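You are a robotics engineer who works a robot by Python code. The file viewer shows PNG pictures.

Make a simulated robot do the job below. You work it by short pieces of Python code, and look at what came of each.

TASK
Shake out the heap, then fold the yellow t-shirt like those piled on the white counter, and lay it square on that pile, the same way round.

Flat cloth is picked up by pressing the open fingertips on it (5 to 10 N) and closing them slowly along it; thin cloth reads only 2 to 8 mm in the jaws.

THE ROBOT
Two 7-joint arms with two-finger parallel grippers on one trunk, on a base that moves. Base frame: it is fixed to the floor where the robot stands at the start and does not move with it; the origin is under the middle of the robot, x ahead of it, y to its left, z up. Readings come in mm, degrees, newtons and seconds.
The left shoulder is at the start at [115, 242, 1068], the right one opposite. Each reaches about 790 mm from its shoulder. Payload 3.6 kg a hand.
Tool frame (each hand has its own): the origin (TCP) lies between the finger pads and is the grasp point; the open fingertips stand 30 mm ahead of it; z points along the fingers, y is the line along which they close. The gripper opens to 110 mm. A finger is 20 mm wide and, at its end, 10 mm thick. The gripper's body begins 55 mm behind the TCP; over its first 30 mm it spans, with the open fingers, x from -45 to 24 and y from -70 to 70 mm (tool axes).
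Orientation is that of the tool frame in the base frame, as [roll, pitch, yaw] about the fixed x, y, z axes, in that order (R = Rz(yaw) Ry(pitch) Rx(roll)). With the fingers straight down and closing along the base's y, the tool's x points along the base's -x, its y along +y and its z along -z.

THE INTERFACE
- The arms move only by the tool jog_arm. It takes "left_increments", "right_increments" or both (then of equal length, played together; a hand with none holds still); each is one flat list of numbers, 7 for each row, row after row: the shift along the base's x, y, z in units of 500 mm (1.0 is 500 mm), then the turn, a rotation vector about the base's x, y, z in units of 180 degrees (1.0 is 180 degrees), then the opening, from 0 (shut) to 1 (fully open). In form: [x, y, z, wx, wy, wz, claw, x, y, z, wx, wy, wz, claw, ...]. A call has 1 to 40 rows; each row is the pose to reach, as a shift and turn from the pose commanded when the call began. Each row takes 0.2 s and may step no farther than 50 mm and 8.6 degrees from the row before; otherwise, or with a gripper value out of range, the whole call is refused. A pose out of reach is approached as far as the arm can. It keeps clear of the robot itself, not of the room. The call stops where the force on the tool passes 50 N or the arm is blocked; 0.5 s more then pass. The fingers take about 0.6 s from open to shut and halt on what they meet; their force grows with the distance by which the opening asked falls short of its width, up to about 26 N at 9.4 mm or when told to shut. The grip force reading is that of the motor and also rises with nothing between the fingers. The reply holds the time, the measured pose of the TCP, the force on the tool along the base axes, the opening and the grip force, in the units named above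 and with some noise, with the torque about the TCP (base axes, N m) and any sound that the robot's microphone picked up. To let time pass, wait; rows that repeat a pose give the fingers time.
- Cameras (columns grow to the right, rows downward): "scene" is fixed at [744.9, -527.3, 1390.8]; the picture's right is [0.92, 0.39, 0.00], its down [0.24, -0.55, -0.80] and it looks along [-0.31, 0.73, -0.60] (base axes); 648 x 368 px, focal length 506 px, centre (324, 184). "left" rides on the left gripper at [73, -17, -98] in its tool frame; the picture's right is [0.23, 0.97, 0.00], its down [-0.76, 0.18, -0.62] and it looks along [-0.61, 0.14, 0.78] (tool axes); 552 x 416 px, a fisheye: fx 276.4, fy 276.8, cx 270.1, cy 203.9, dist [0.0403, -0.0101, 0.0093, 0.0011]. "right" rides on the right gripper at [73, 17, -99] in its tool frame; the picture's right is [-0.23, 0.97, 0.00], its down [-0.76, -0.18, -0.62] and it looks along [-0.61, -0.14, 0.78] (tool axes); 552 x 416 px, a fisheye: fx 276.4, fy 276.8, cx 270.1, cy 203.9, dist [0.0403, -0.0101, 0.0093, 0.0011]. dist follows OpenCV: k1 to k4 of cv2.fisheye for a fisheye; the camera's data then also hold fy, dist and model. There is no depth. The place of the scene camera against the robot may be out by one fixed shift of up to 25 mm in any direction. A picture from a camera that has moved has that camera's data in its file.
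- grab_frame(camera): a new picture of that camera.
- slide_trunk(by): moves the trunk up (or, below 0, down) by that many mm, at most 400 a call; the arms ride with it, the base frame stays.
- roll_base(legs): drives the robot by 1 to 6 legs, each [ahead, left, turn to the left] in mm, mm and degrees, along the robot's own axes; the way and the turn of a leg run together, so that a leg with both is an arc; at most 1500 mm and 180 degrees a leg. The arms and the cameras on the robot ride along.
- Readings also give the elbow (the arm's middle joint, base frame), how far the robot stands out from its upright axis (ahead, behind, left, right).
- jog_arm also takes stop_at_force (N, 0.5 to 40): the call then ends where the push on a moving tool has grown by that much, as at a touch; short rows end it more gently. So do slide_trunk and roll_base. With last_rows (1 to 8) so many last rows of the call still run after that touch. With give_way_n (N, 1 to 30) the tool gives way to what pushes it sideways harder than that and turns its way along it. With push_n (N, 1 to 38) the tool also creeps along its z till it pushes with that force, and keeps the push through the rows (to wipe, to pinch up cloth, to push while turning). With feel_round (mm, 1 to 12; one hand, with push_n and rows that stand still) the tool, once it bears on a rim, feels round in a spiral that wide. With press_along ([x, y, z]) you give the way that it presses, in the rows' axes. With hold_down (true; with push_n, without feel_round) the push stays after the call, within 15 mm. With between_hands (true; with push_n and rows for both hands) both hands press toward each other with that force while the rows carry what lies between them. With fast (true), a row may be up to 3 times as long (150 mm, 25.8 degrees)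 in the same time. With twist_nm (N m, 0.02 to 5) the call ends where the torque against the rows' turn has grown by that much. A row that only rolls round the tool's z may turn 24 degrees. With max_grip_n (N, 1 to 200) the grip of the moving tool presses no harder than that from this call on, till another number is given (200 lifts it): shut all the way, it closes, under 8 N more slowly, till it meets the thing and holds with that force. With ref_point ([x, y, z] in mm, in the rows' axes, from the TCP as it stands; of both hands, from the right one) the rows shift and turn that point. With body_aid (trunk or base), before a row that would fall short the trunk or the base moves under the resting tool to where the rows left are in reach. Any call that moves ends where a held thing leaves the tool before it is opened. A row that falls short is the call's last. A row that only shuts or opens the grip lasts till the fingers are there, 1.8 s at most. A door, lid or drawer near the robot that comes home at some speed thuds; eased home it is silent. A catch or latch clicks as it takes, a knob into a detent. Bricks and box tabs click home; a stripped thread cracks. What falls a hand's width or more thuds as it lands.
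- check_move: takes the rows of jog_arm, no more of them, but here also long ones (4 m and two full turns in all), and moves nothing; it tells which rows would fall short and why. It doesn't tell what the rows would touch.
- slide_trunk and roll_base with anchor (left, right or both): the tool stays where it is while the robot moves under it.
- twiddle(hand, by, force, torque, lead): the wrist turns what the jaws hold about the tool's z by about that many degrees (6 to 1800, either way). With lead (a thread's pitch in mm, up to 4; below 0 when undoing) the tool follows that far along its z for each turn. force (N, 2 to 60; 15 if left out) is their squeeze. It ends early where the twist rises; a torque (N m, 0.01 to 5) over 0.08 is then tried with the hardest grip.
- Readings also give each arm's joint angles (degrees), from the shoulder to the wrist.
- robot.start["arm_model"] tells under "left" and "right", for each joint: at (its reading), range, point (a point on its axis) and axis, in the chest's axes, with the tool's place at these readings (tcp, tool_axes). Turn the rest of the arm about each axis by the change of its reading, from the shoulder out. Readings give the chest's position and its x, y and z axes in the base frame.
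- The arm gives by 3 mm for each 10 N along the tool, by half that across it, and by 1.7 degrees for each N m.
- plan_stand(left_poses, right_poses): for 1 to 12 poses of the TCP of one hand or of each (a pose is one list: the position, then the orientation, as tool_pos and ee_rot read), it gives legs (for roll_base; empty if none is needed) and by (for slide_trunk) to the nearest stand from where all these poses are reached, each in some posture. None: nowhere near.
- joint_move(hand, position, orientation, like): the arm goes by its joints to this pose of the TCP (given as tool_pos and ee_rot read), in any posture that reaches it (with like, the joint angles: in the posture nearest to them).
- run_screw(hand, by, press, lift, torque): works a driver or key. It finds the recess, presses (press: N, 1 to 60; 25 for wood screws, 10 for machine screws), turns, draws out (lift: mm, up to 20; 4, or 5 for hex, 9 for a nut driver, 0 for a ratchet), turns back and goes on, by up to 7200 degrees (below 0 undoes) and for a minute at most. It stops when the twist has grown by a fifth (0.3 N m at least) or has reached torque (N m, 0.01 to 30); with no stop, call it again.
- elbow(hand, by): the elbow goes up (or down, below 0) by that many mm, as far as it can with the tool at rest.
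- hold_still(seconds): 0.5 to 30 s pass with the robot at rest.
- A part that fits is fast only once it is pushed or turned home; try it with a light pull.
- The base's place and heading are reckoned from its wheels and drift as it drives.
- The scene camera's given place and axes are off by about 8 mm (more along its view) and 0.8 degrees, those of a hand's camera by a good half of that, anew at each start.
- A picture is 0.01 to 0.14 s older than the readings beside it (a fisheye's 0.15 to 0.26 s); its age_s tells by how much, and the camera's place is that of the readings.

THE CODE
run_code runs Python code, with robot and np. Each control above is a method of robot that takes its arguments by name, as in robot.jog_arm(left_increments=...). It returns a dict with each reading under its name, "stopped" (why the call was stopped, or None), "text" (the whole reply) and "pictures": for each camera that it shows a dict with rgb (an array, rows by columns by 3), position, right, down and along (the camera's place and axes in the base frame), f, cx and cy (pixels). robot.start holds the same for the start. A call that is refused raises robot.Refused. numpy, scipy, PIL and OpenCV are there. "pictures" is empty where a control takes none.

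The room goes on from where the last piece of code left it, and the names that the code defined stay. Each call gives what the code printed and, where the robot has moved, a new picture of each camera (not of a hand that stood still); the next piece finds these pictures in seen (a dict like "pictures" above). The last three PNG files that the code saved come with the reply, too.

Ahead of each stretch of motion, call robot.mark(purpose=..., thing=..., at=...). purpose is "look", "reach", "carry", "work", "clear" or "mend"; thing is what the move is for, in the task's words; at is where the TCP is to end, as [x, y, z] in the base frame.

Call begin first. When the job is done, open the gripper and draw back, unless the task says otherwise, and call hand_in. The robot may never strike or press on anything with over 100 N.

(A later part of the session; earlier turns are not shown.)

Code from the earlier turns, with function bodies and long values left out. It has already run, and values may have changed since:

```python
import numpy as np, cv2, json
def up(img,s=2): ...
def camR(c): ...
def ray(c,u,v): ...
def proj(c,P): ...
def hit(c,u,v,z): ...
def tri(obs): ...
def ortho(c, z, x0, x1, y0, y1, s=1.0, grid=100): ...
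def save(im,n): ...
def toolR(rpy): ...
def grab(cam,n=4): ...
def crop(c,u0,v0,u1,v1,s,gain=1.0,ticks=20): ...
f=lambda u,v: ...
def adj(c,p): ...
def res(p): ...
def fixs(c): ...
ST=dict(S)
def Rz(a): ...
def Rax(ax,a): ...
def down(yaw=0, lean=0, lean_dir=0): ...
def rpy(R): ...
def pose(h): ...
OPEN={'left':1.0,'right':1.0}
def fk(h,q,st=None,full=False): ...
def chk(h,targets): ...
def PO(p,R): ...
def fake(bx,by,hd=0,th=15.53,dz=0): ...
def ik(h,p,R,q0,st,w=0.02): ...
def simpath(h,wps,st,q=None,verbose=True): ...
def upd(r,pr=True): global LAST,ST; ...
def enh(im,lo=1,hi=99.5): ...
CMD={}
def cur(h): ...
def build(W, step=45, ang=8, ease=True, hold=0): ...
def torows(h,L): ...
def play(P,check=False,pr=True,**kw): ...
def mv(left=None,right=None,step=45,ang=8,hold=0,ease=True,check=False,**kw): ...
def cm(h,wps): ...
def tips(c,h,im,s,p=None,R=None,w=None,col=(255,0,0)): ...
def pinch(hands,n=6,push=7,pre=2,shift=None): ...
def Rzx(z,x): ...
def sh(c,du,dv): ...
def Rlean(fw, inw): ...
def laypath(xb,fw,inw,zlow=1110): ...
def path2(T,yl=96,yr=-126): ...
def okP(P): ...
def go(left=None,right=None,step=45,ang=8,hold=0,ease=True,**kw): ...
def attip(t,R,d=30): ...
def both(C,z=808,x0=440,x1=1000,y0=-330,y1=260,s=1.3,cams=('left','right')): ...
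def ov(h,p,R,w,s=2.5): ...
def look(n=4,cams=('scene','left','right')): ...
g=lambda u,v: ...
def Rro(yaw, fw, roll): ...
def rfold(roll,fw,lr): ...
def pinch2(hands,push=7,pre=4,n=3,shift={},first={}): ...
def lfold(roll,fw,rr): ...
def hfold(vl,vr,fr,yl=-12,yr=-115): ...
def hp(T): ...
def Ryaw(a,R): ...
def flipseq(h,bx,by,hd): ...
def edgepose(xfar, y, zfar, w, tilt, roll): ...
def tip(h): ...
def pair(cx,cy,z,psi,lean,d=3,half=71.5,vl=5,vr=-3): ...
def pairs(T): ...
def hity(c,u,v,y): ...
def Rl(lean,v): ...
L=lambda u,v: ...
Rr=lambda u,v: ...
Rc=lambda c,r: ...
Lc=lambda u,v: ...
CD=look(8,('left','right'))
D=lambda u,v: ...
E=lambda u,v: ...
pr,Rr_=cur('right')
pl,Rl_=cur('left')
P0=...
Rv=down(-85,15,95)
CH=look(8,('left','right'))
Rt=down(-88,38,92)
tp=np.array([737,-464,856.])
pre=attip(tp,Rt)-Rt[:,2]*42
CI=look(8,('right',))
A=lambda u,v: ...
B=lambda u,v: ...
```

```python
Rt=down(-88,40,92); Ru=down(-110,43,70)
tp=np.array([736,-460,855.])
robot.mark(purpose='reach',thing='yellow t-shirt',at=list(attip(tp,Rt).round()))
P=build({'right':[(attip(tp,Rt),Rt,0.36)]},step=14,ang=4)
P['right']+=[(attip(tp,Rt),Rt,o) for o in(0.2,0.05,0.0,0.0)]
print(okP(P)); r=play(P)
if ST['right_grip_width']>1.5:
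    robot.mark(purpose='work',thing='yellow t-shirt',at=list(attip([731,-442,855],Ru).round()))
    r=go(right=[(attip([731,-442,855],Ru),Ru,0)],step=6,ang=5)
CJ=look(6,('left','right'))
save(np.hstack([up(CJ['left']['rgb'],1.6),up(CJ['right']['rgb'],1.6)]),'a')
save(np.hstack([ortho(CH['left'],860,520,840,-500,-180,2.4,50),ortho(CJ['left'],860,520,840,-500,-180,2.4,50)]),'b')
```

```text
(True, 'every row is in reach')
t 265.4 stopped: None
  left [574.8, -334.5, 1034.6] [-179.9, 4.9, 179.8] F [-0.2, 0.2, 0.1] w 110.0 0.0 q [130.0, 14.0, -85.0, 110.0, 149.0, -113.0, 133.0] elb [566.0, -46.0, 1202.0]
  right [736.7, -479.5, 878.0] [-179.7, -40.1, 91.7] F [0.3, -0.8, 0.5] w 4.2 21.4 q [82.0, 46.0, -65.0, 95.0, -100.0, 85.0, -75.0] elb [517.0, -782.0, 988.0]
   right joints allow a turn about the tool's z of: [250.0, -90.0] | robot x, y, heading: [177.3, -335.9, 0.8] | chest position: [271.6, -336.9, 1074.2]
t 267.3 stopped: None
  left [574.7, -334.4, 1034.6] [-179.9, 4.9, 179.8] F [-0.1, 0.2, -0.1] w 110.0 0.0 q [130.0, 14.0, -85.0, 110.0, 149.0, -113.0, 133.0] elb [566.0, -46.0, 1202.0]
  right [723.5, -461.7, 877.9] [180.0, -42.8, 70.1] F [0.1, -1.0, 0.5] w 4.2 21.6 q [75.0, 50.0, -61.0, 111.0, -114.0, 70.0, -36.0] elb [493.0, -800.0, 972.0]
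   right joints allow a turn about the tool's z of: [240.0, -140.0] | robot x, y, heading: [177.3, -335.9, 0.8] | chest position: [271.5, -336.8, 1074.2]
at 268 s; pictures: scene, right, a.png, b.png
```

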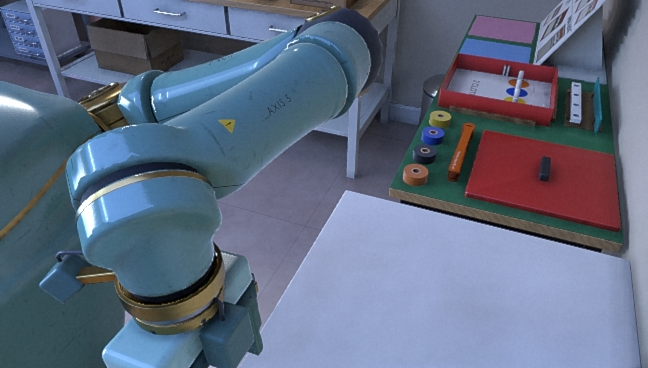

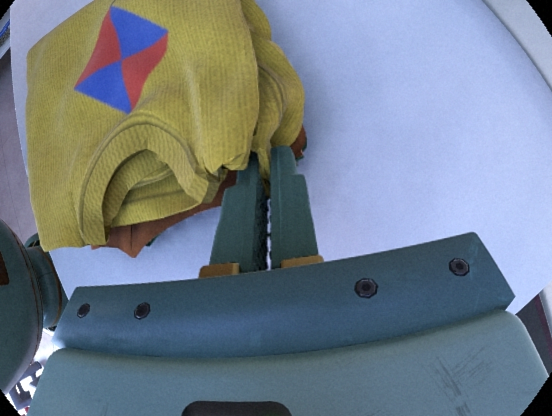

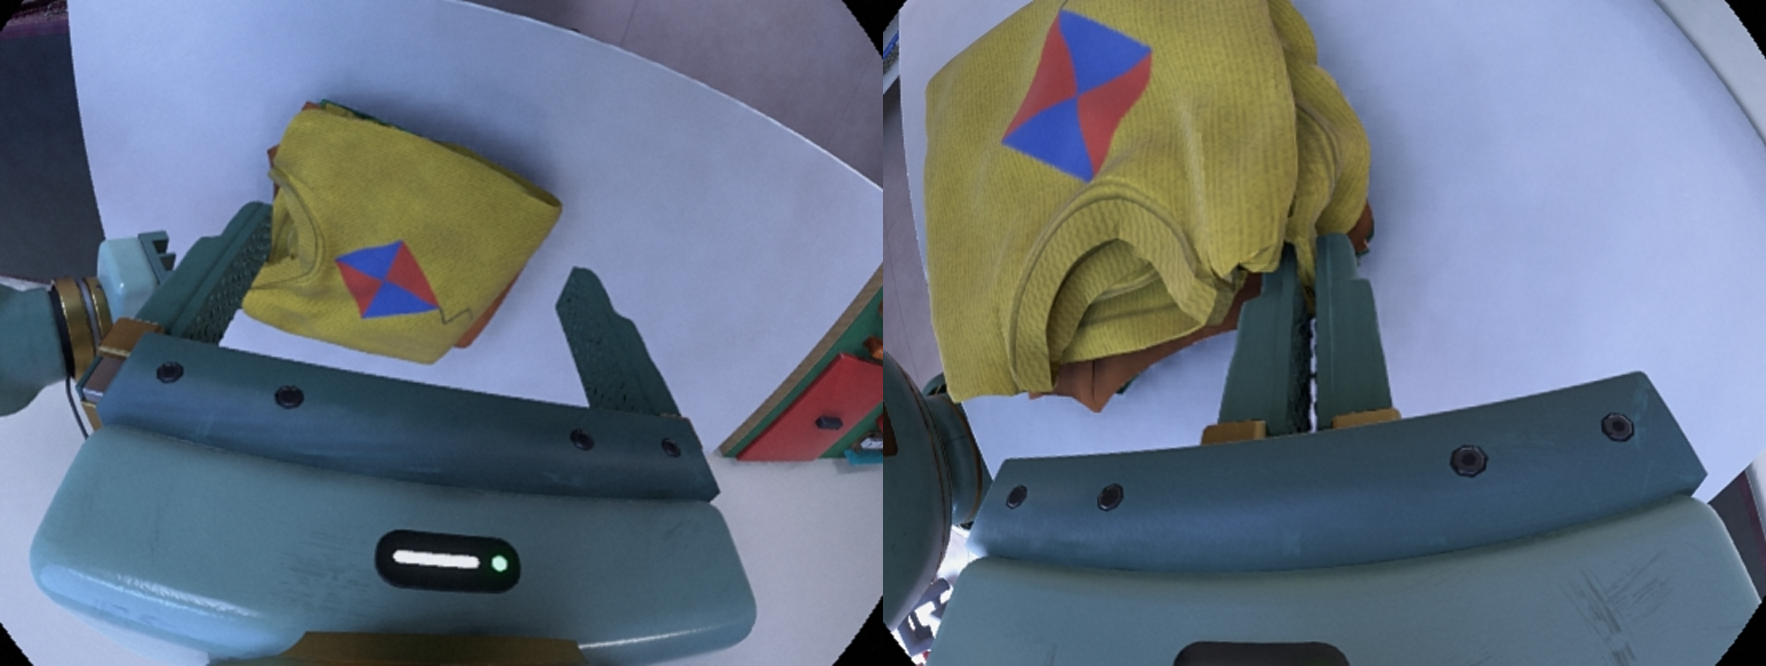

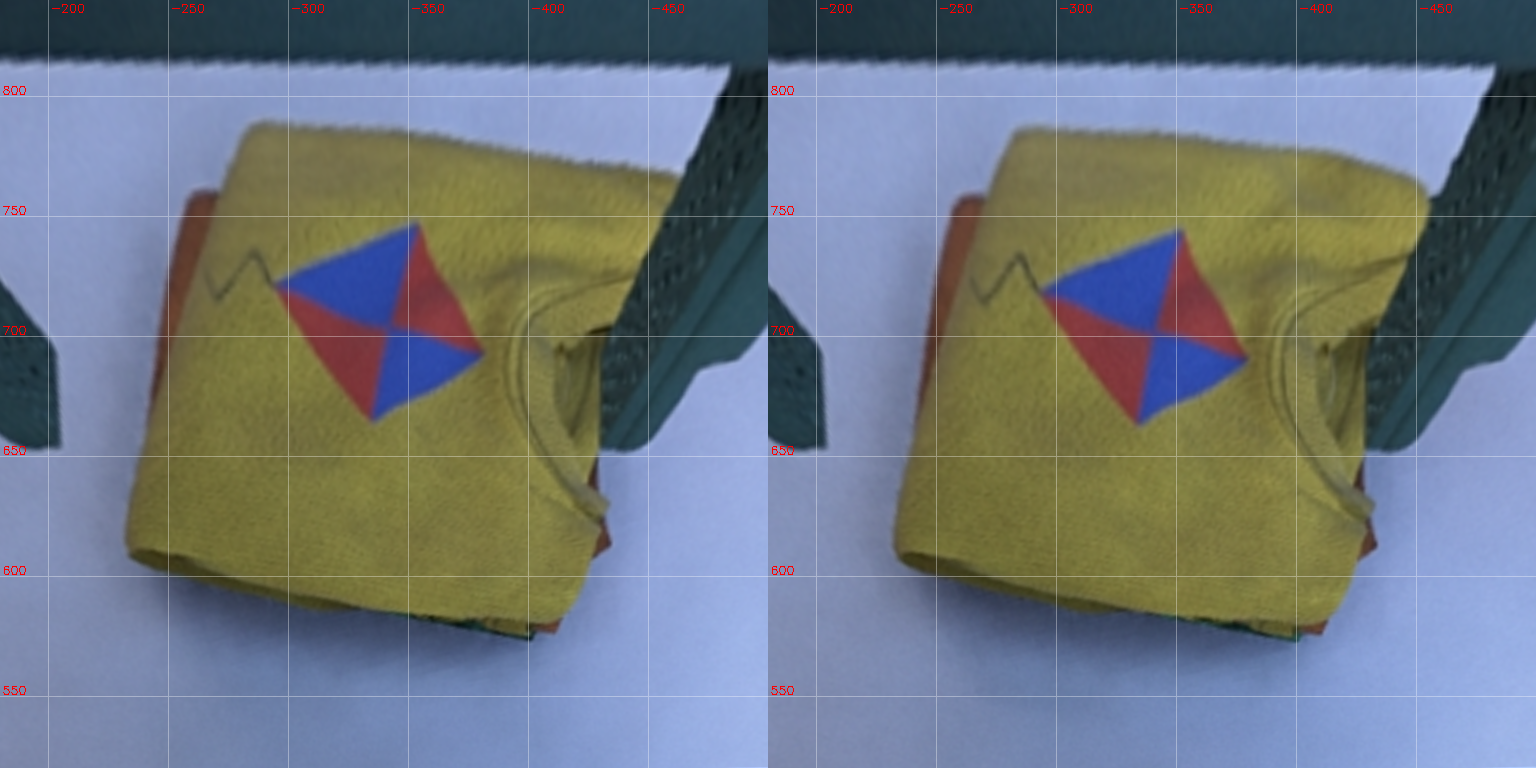

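```python
pr,Rr_=cur('right'); hz=Rr_[:,2].copy(); hz[2]=0; hz/=np.linalg.norm(hz)
Rf=Rro(-180,0,0)
W=[(pr-hz*26+[0,0,10],Rr_,0.17),([765,-480,965],down(-135,20,60),0.5),([800,-370,1000],Rf,1.0)]
print(okP(build({'right':W+[(attip([825,-335,811],Rf),Rf,1.0),(attip([770,-335,811],Rf),Rf,1.0)]},35,8)))
robot.mark(purpose='clear',thing='yellow t-shirt',at=[800,-370,1000])
r=play({'right':[(pr,Rr_,0.17),(pr,Rr_,0.17),(pr-hz*3,Rr_,0.17)]},pr=False)
r=go(right=W,step=35)
CK=look(8,('left','right'))
save(np.hstack([up(CK['left']['rgb'],1.6),up(CK['right']['rgb'],1.6)]),'a')
save(both(CK,850,520,840,-500,-180,2.4),'b')
```

```text
(True, 'every row is in reach')
t 276.9 stopped: None
  left [574.8, -334.4, 1034.6] [-179.9, 4.9, 179.7] F [-0.2, 0.3, 0.2] w 110.0 0.0 q [130.0, 14.0, -85.0, 110.0, 149.0, -113.0, 133.0] elb [566.0, -46.0, 1202.0]
  right [799.4, -370.5, 1000.6] [-179.9, 0.0, 0.0] F [-0.2, -0.2, 0.1] w 110.0 0.2 q [116.0, 5.0, -84.0, 55.0, -130.0, 127.0, 6.0] elb [601.0, -573.0, 1130.0]
   right joints allow a turn about the tool's z of: [180.0, -180.0] | robot x, y, heading: [177.3, -335.9, 0.8] | chest position: [271.6, -336.7, 1074.1]
at 277 s; pictures: scene, right, a.png, b.png
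```

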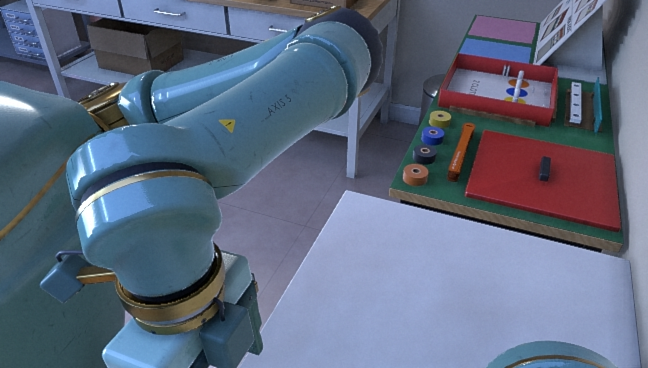

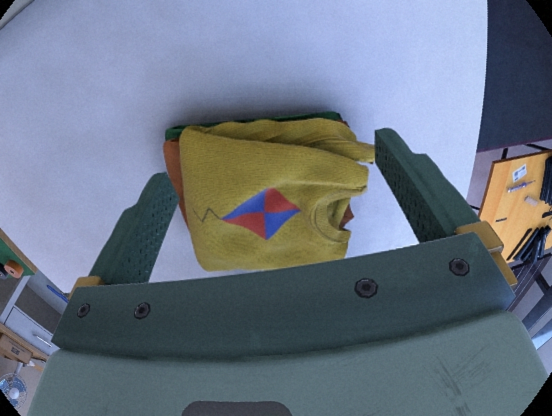

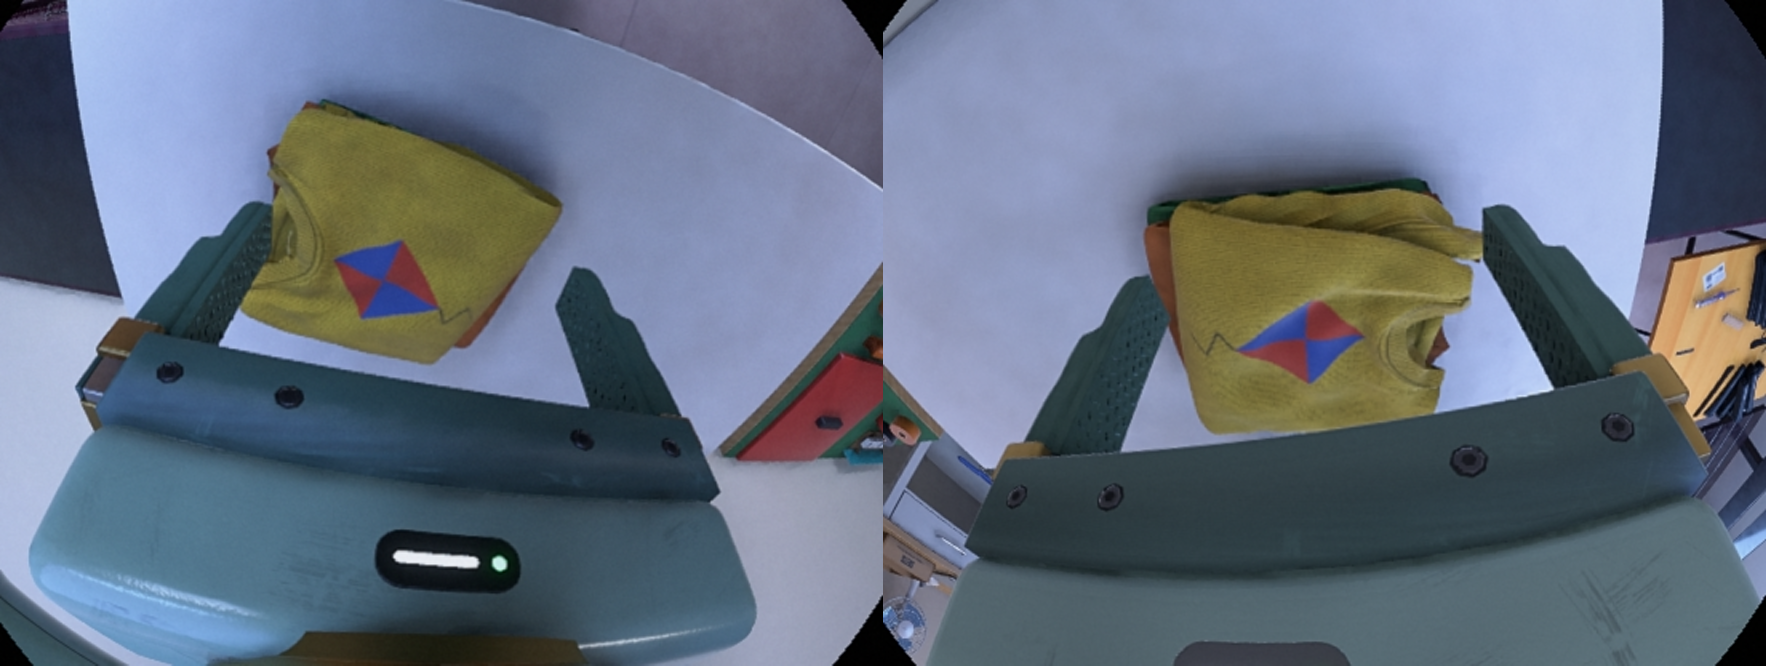

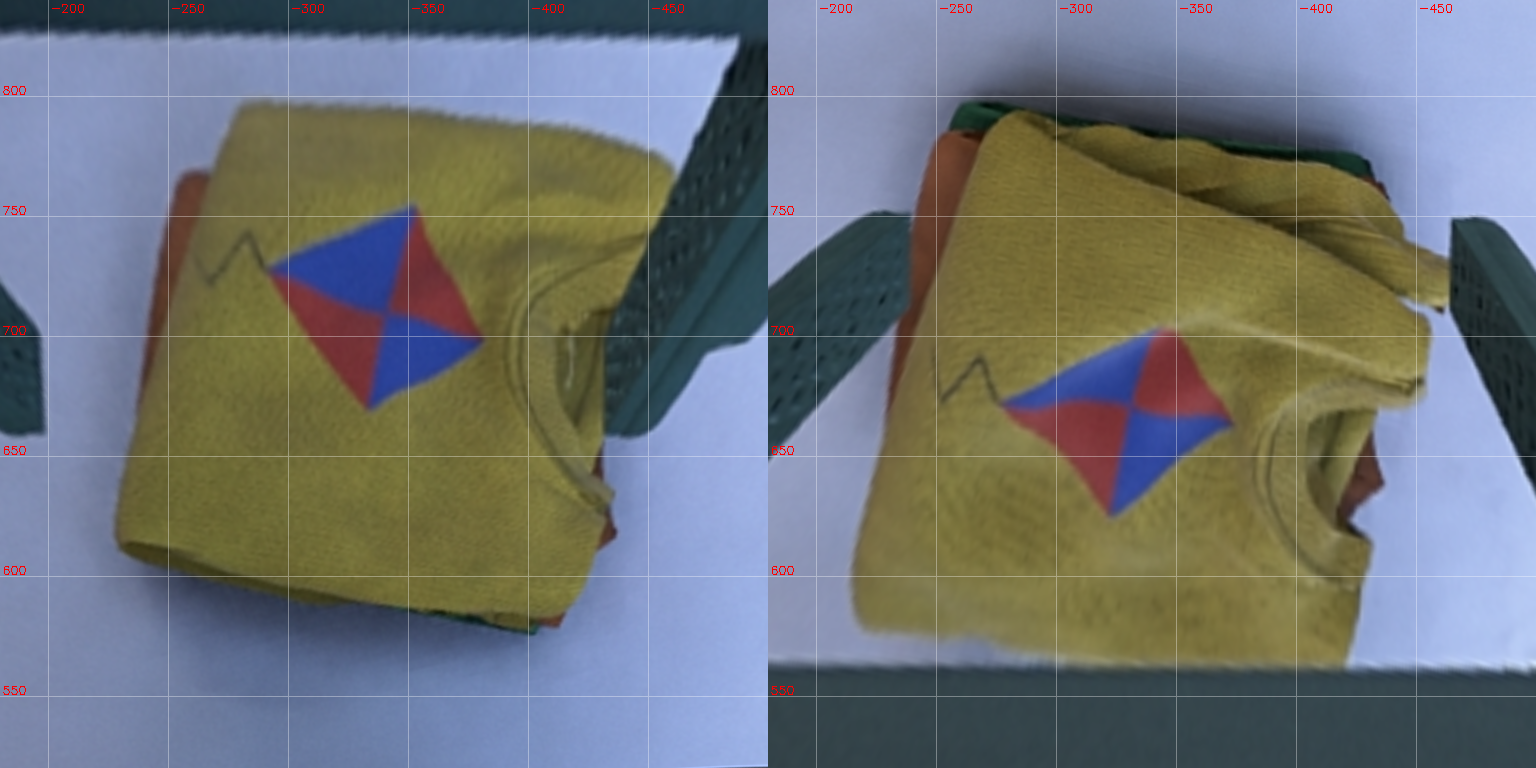

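```python
save(crop(CK['right'],155,100,385,280,6,1.5),'a')
save(crop(CK['left'],140,55,360,235,6,1.6),'b')
```

```text
at 277 s; pictures: a.png, b.png
```

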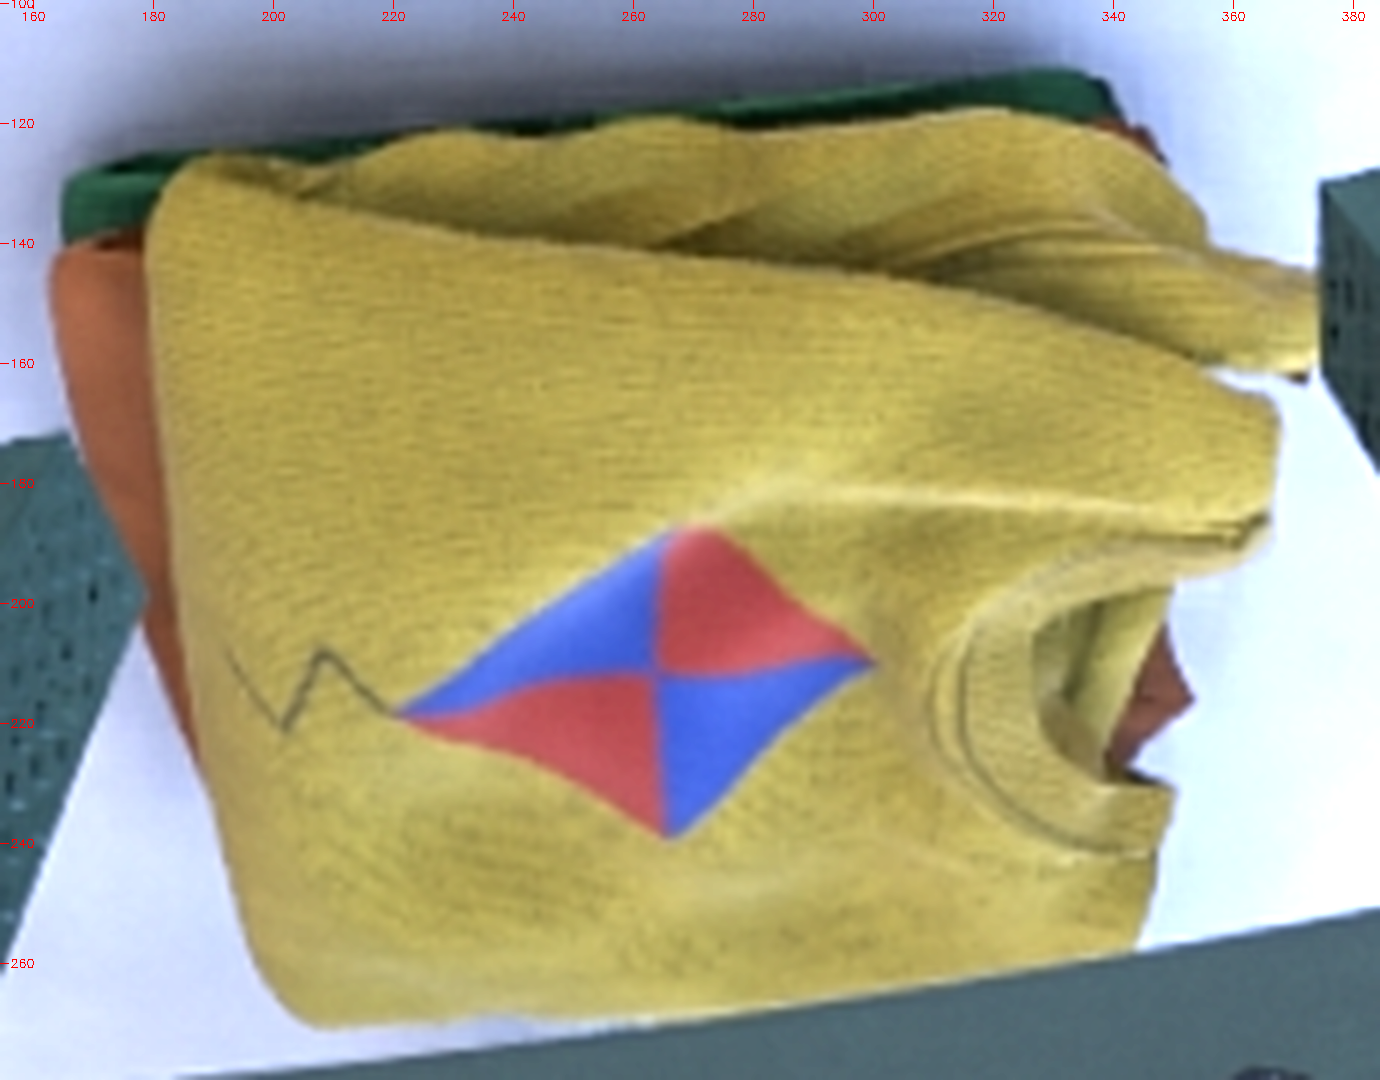

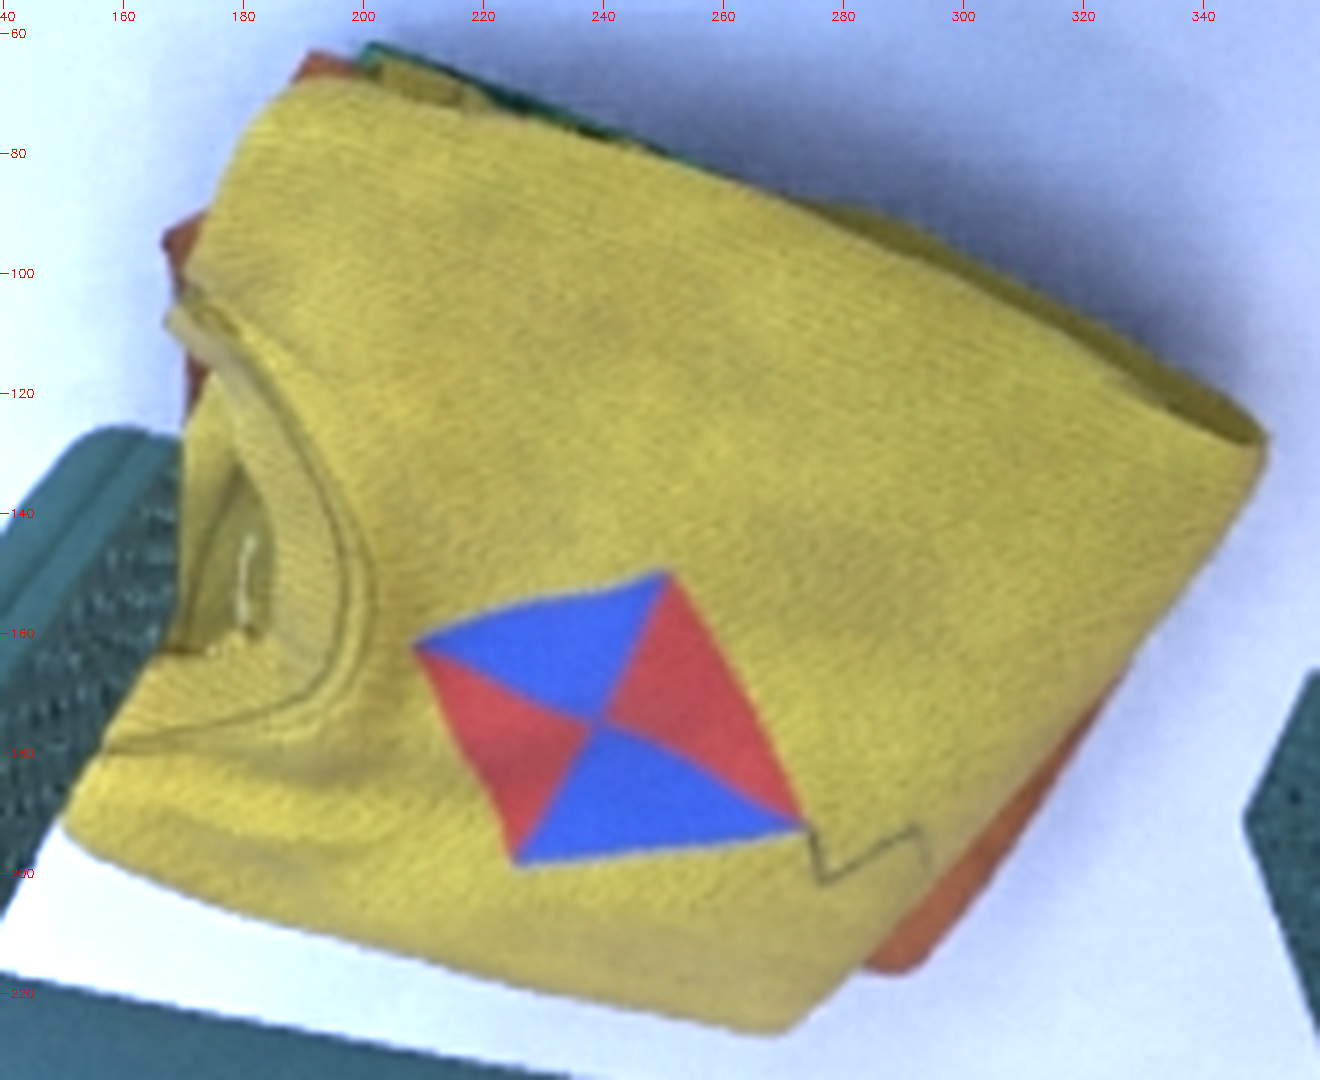

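```python
A=lambda u,v:(CK['right'],155+u/6-.5,100+v/6-.5)
B=lambda u,v:(CK['left'],140+u/6-.5,55+v/6-.5)
for n,a,b in [('kite far',(678,527),(516,865)),('kite near',(668,838),(668,570)),('kite top',(878,662),(413,645)),('kite tail',(393,714),(806,826)),('kite mid',(656,672),(598,722)),('tail1',(323,650),(822,882)),('tail2',(285,730),(915,828)),('orange near tip',(1196,700),(162,240)),('near HPS',(1175,790),(166,318)),('far shoulder',(1275,400),(62,825)),('far seam',(1235,525),(100,750)),('fold far corner',(185,165),(775,1035)),('orange fold corner',(60,252),(905,972)),('fold near corner',(300,1020),(1262,440)),('collar',(930,700),(377,600))]:
    print(n,tri([A(*a),B(*b)]))
for n,a,z in [('green fold corner',(75,178),812),('green mid',(600,122),808),('green sh',(1070,68),808),('y bulge',(450,130),850),('y bulge',(660,118),845),('y bulge',(1000,108),845),('tongue',(1310,380),862)]:
    print(n,hit(*A(*a),z).round())
```

```text
kite far (array([ 724.9, -350.8,  881.4]), [1.5, 1.5])
kite near (array([ 652.2, -332.4,  877.2]), [2.8, 2.8])
kite top (array([ 681.9, -377.3,  872.2]), [1.7, 1.7])
kite tail (array([ 699.8, -295.1,  884. ]), [3.3, 3.3])
kite mid (array([ 690.7, -339.3,  874.5]), [2.4, 2.4])
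tail1 (array([ 715.1, -287.8,  882.4]), [3.6, 3.6])
tail2 (array([ 698.2, -273.2,  880.8]), [3.5, 3.5])
orange near tip (array([ 624.5, -440.5,  835.3]), [0.8, 0.8])
near HPS (array([ 626.8, -430.2,  863.1]), [1.1, 1.1])
far shoulder (array([ 731.2, -445.9,  886.3]), [0.5, 0.5])
far seam (array([ 709.1, -437.5,  886.4]), [0.4, 0.4])
fold far corner (array([ 794.2, -282.5,  851.9]), [0.1, 0.1])
orange fold corner (array([ 780.6, -249.8,  837.4]), [2.5, 2.5])
fold near corner (array([ 605.3, -234.8,  869. ]), [3.7, 3.7])
collar (array([ 672. , -385. ,  873.6]), [1.5, 1.5])
green fold corner [ 785. -243.  812.]
green mid [ 768. -344.  808.]
green sh [ 760. -431.  808.]
y bulge [ 788. -326.  850.]
y bulge [ 780. -359.  845.]
y bulge [ 770. -413.  845.]
tongue [ 718. -458.  862.]
at 277 s; pictures: none, as the robot has not moved
```

```python
Rf=Rro(-180,-4,0)
robot.mark(purpose='mend',thing='pile of t-shirts',at=list(attip([766,-342,812],Rf).round()))
Pa=build({'right':[(attip([818,-347,900],Rf),Rf,1.0),(attip([816,-346,812],Rf),Rf,1.0)]},35,8)
push=[(attip([x,-346+4*(816-x)/50,812],Rf),Rf,1.0) for x in np.linspace(810,766,9)]
P={'right':Pa['right']+push}
ok,t=okP(P); print(t)
if ok: r=play(P)
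CL=look(6,('left','right'))
save(np.hstack([up(CL['left']['rgb'],1.6),up(CL['right']['rgb'],1.6)]),'a')
save(np.hstack([ortho(CD['left'],835,520,840,-500,-180,2.4,50),ortho(CL['left'],835,520,840,-500,-180,2.4,50)]),'b')
```

```text
every row is in reach
t 280.1 stopped: None
  left [574.8, -334.4, 1034.6] [-179.9, 4.9, 179.8] F [-0.2, 0.0, 0.1] w 110.0 0.0 q [130.0, 14.0, -85.0, 110.0, 149.0, -113.0, 133.0] elb [566.0, -46.0, 1202.0]
  right [767.8, -342.5, 841.6] [-179.9, 3.9, 0.0] F [0.4, 0.0, 0.0] w 110.0 0.0 q [97.0, 5.0, -82.0, 63.0, -136.0, 116.0, 20.0] elb [604.0, -572.0, 1026.0]
   right joints allow a turn about the tool's z of: [160.0, -200.0] | robot x, y, heading: [177.3, -335.9, 0.8] | chest position: [271.6, -336.8, 1074.2]
at 281 s; pictures: scene, right, a.png, b.png
```

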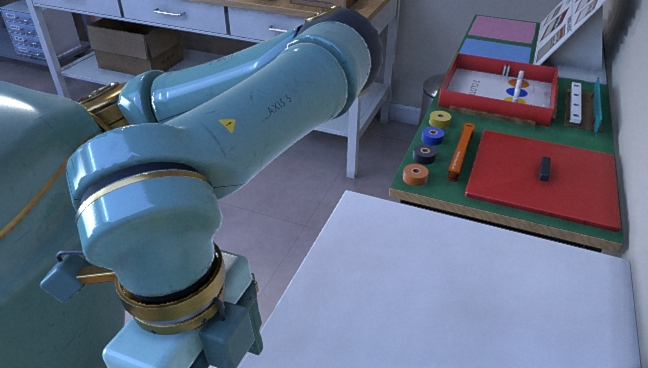

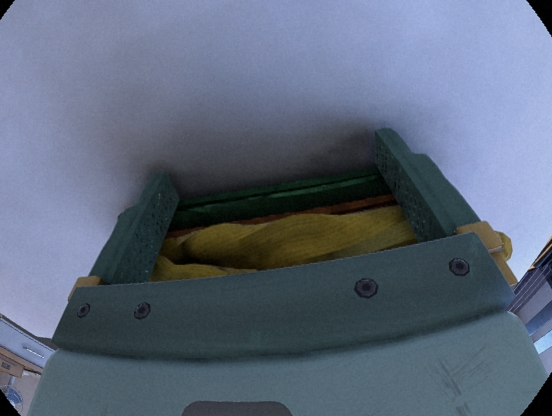

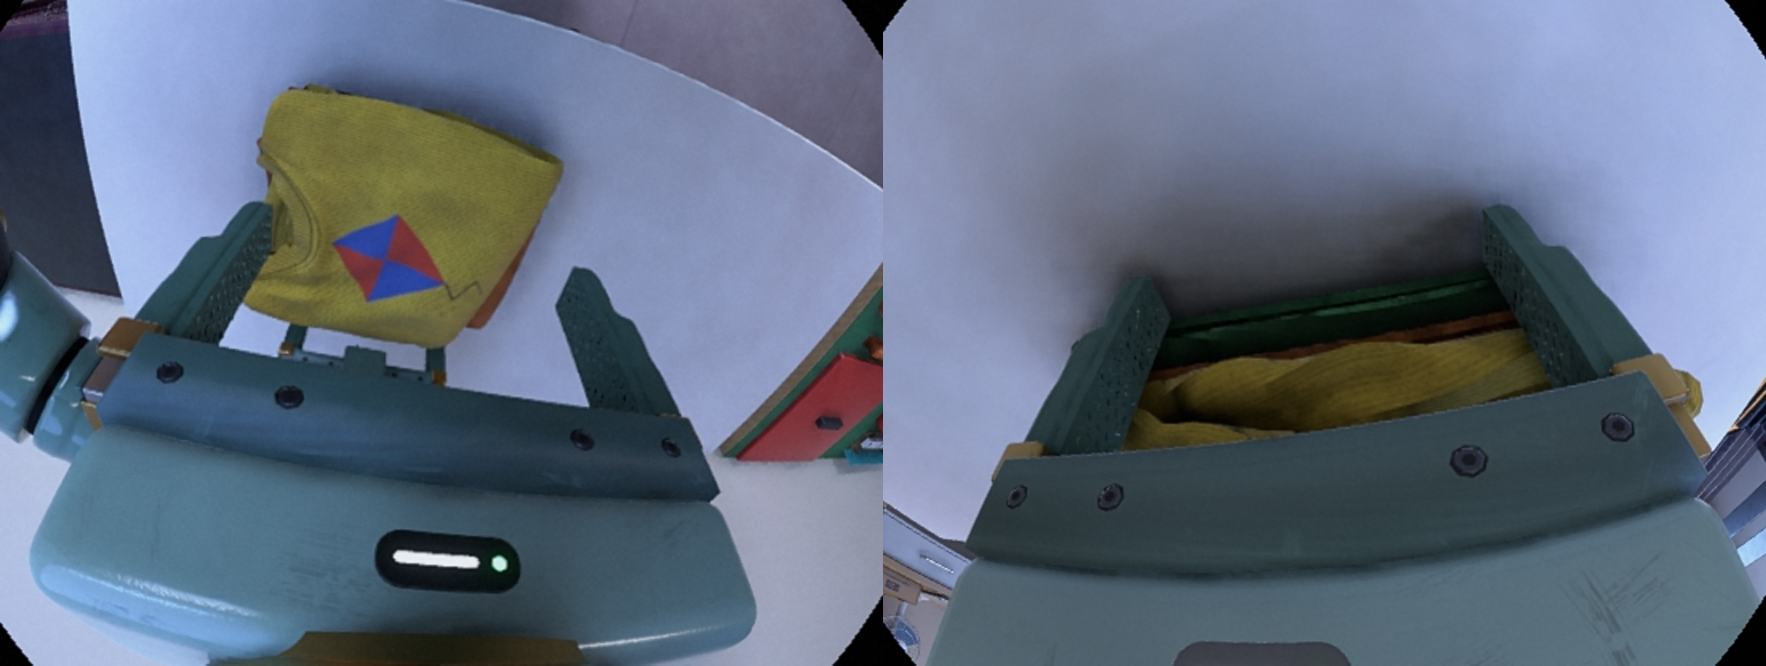

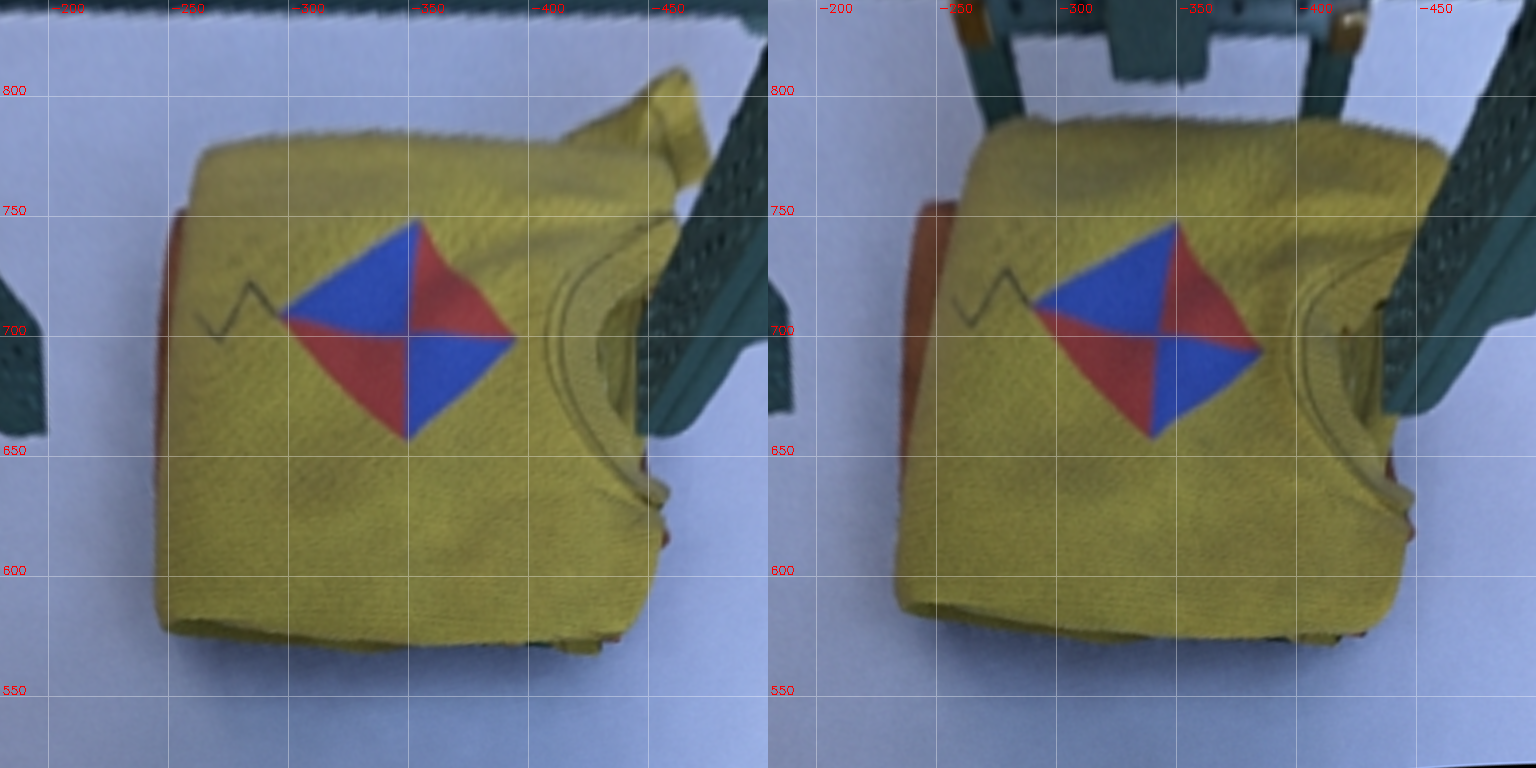

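```python
pr,Rr_=cur('right')
robot.mark(purpose='clear',thing='pile of t-shirts',at=[765,-360,1010])
r=go(right=[(pr+[18,0,3],Rr_,1.0),(pr+[22,-3,70],Rr_,1.0),([765,-360,1010],Rro(-180,0,0),1.0)],step=35)
CM=look(8,('left','right'))
save(np.hstack([up(CM['left']['rgb'],1.6),up(CM['right']['rgb'],1.6)]),'a')
save(both(CM,860,500,820,-500,-180,2.4),'b')
```

```text
t 282.6 stopped: None
  left [574.8, -334.3, 1034.6] [-179.9, 4.9, 179.8] F [-0.3, 0.2, 0.1] w 110.0 0.0 q [130.0, 14.0, -85.0, 110.0, 149.0, -113.0, 134.0] elb [566.0, -46.0, 1201.0]
  right [764.6, -360.5, 1010.4] [179.9, 0.1, 0.1] F [-0.2, 0.1, -0.1] w 110.0 0.0 q [116.0, 8.0, -81.0, 66.0, -131.0, 130.0, 13.0] elb [601.0, -589.0, 1131.0]
   right joints allow a turn about the tool's z of: [170.0, -190.0] | robot x, y, heading: [177.3, -335.9, 0.8] | chest position: [272.1, -336.7, 1073.0]
at 283 s; pictures: scene, right, a.png, b.png
```

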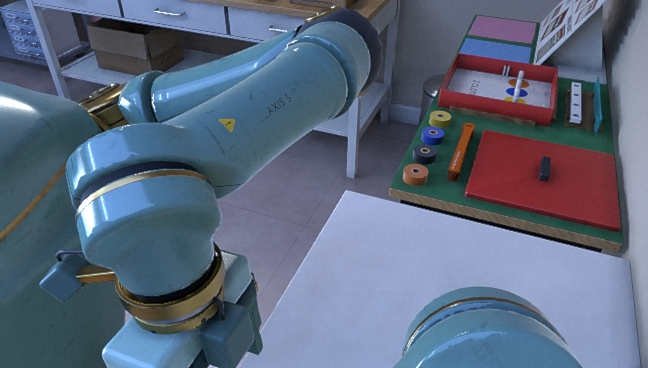

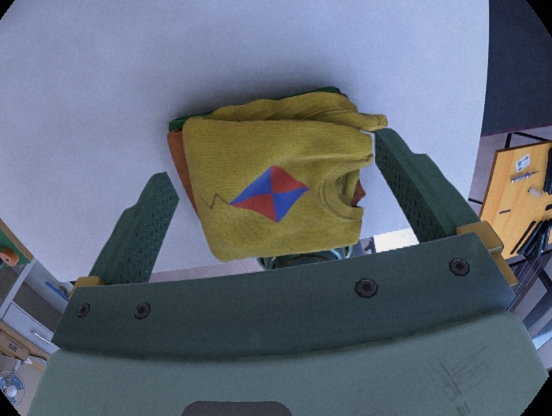

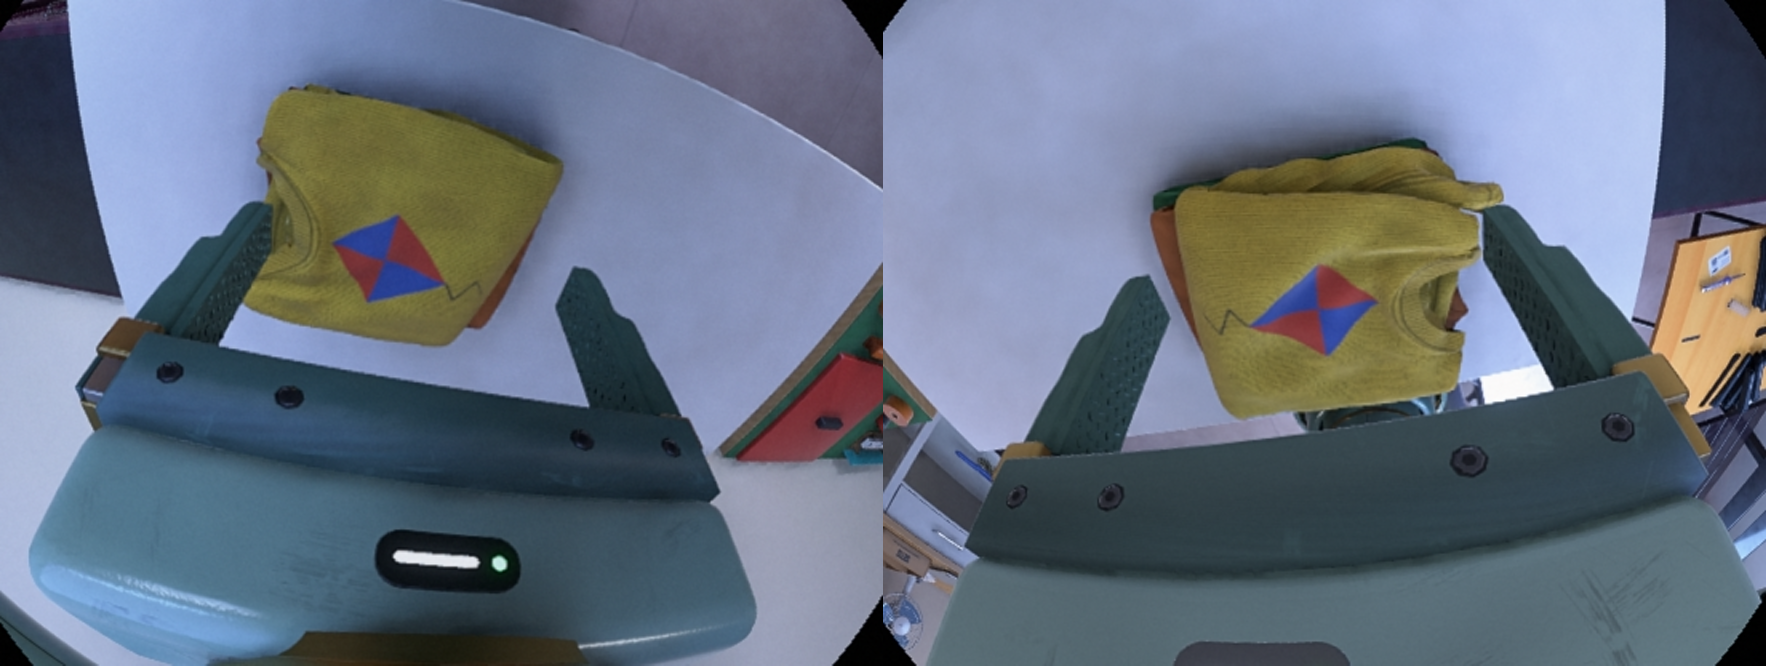

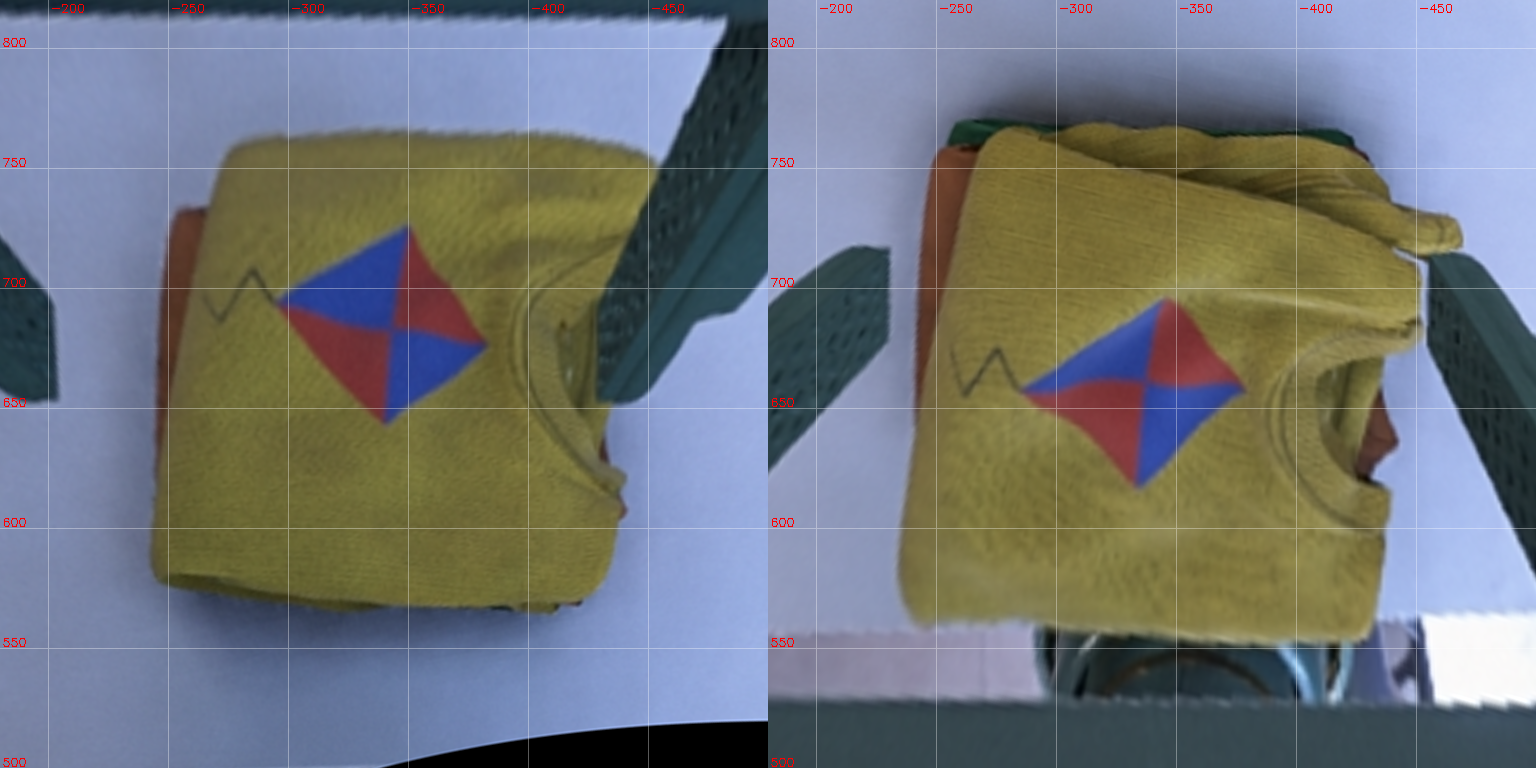

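```python
Rf=Rro(-180,0,0)
robot.mark(purpose='work',thing='yellow t-shirt',at=[716,-368,895])
r=go(right=[(attip([716,-368,890],Rf),Rf,0.04)],step=30)
P={'right':[(attip([716,-368,z],Rf),Rf,0.04) for z in np.linspace(886,856,8)]}
r=play(P,stop_at_force=3.0)
CMD.pop('right',None)
print(tip('right'))
CN=look(4,('left','right'))
save(np.hstack([up(CN['left']['rgb'],1.6),up(CN['right']['rgb'],1.6)]),'a')
```

```text
t 284.1 stopped: None
  left [574.8, -334.3, 1034.7] [-179.9, 4.9, 179.8] F [0.0, 0.3, -0.2] w 110.0 0.1 q [130.0, 14.0, -85.0, 110.0, 149.0, -113.0, 134.0] elb [566.0, -46.0, 1201.0]
  right [716.0, -368.3, 920.3] [-179.9, 0.0, 0.0] F [0.0, 0.1, 0.1] w 4.6 0.0 q [104.0, 16.0, -80.0, 88.0, -135.0, 124.0, 30.0] elb [603.0, -631.0, 1064.0]
   right joints allow a turn about the tool's z of: [160.0, -210.0] | robot x, y, heading: [177.3, -335.9, 0.8] | chest position: [272.0, -336.7, 1073.0]
t 286.0 stopped: None
  left [574.7, -334.4, 1034.6] [-179.9, 4.9, 179.8] F [-0.2, 0.2, 0.0] w 110.0 0.1 q [130.0, 14.0, -85.0, 110.0, 149.0, -113.0, 133.0] elb [566.0, -46.0, 1202.0]
  right [715.4, -368.4, 887.2] [-179.8, 0.0, 0.0] F [0.1, -0.2, 1.3] w 4.6 0.0 q [99.0, 16.0, -79.0, 89.0, -138.0, 122.0, 30.0] elb [601.0, -632.0, 1038.0]
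   right joints allow a turn about the tool's z of: [150.0, -210.0] | robot x, y, heading: [177.3, -335.9, 0.8] | chest position: [271.8, -336.8, 1073.5]
[ 715.4        -368.29528046  857.20018277]
at 286 s; pictures: scene, right, a.png
```

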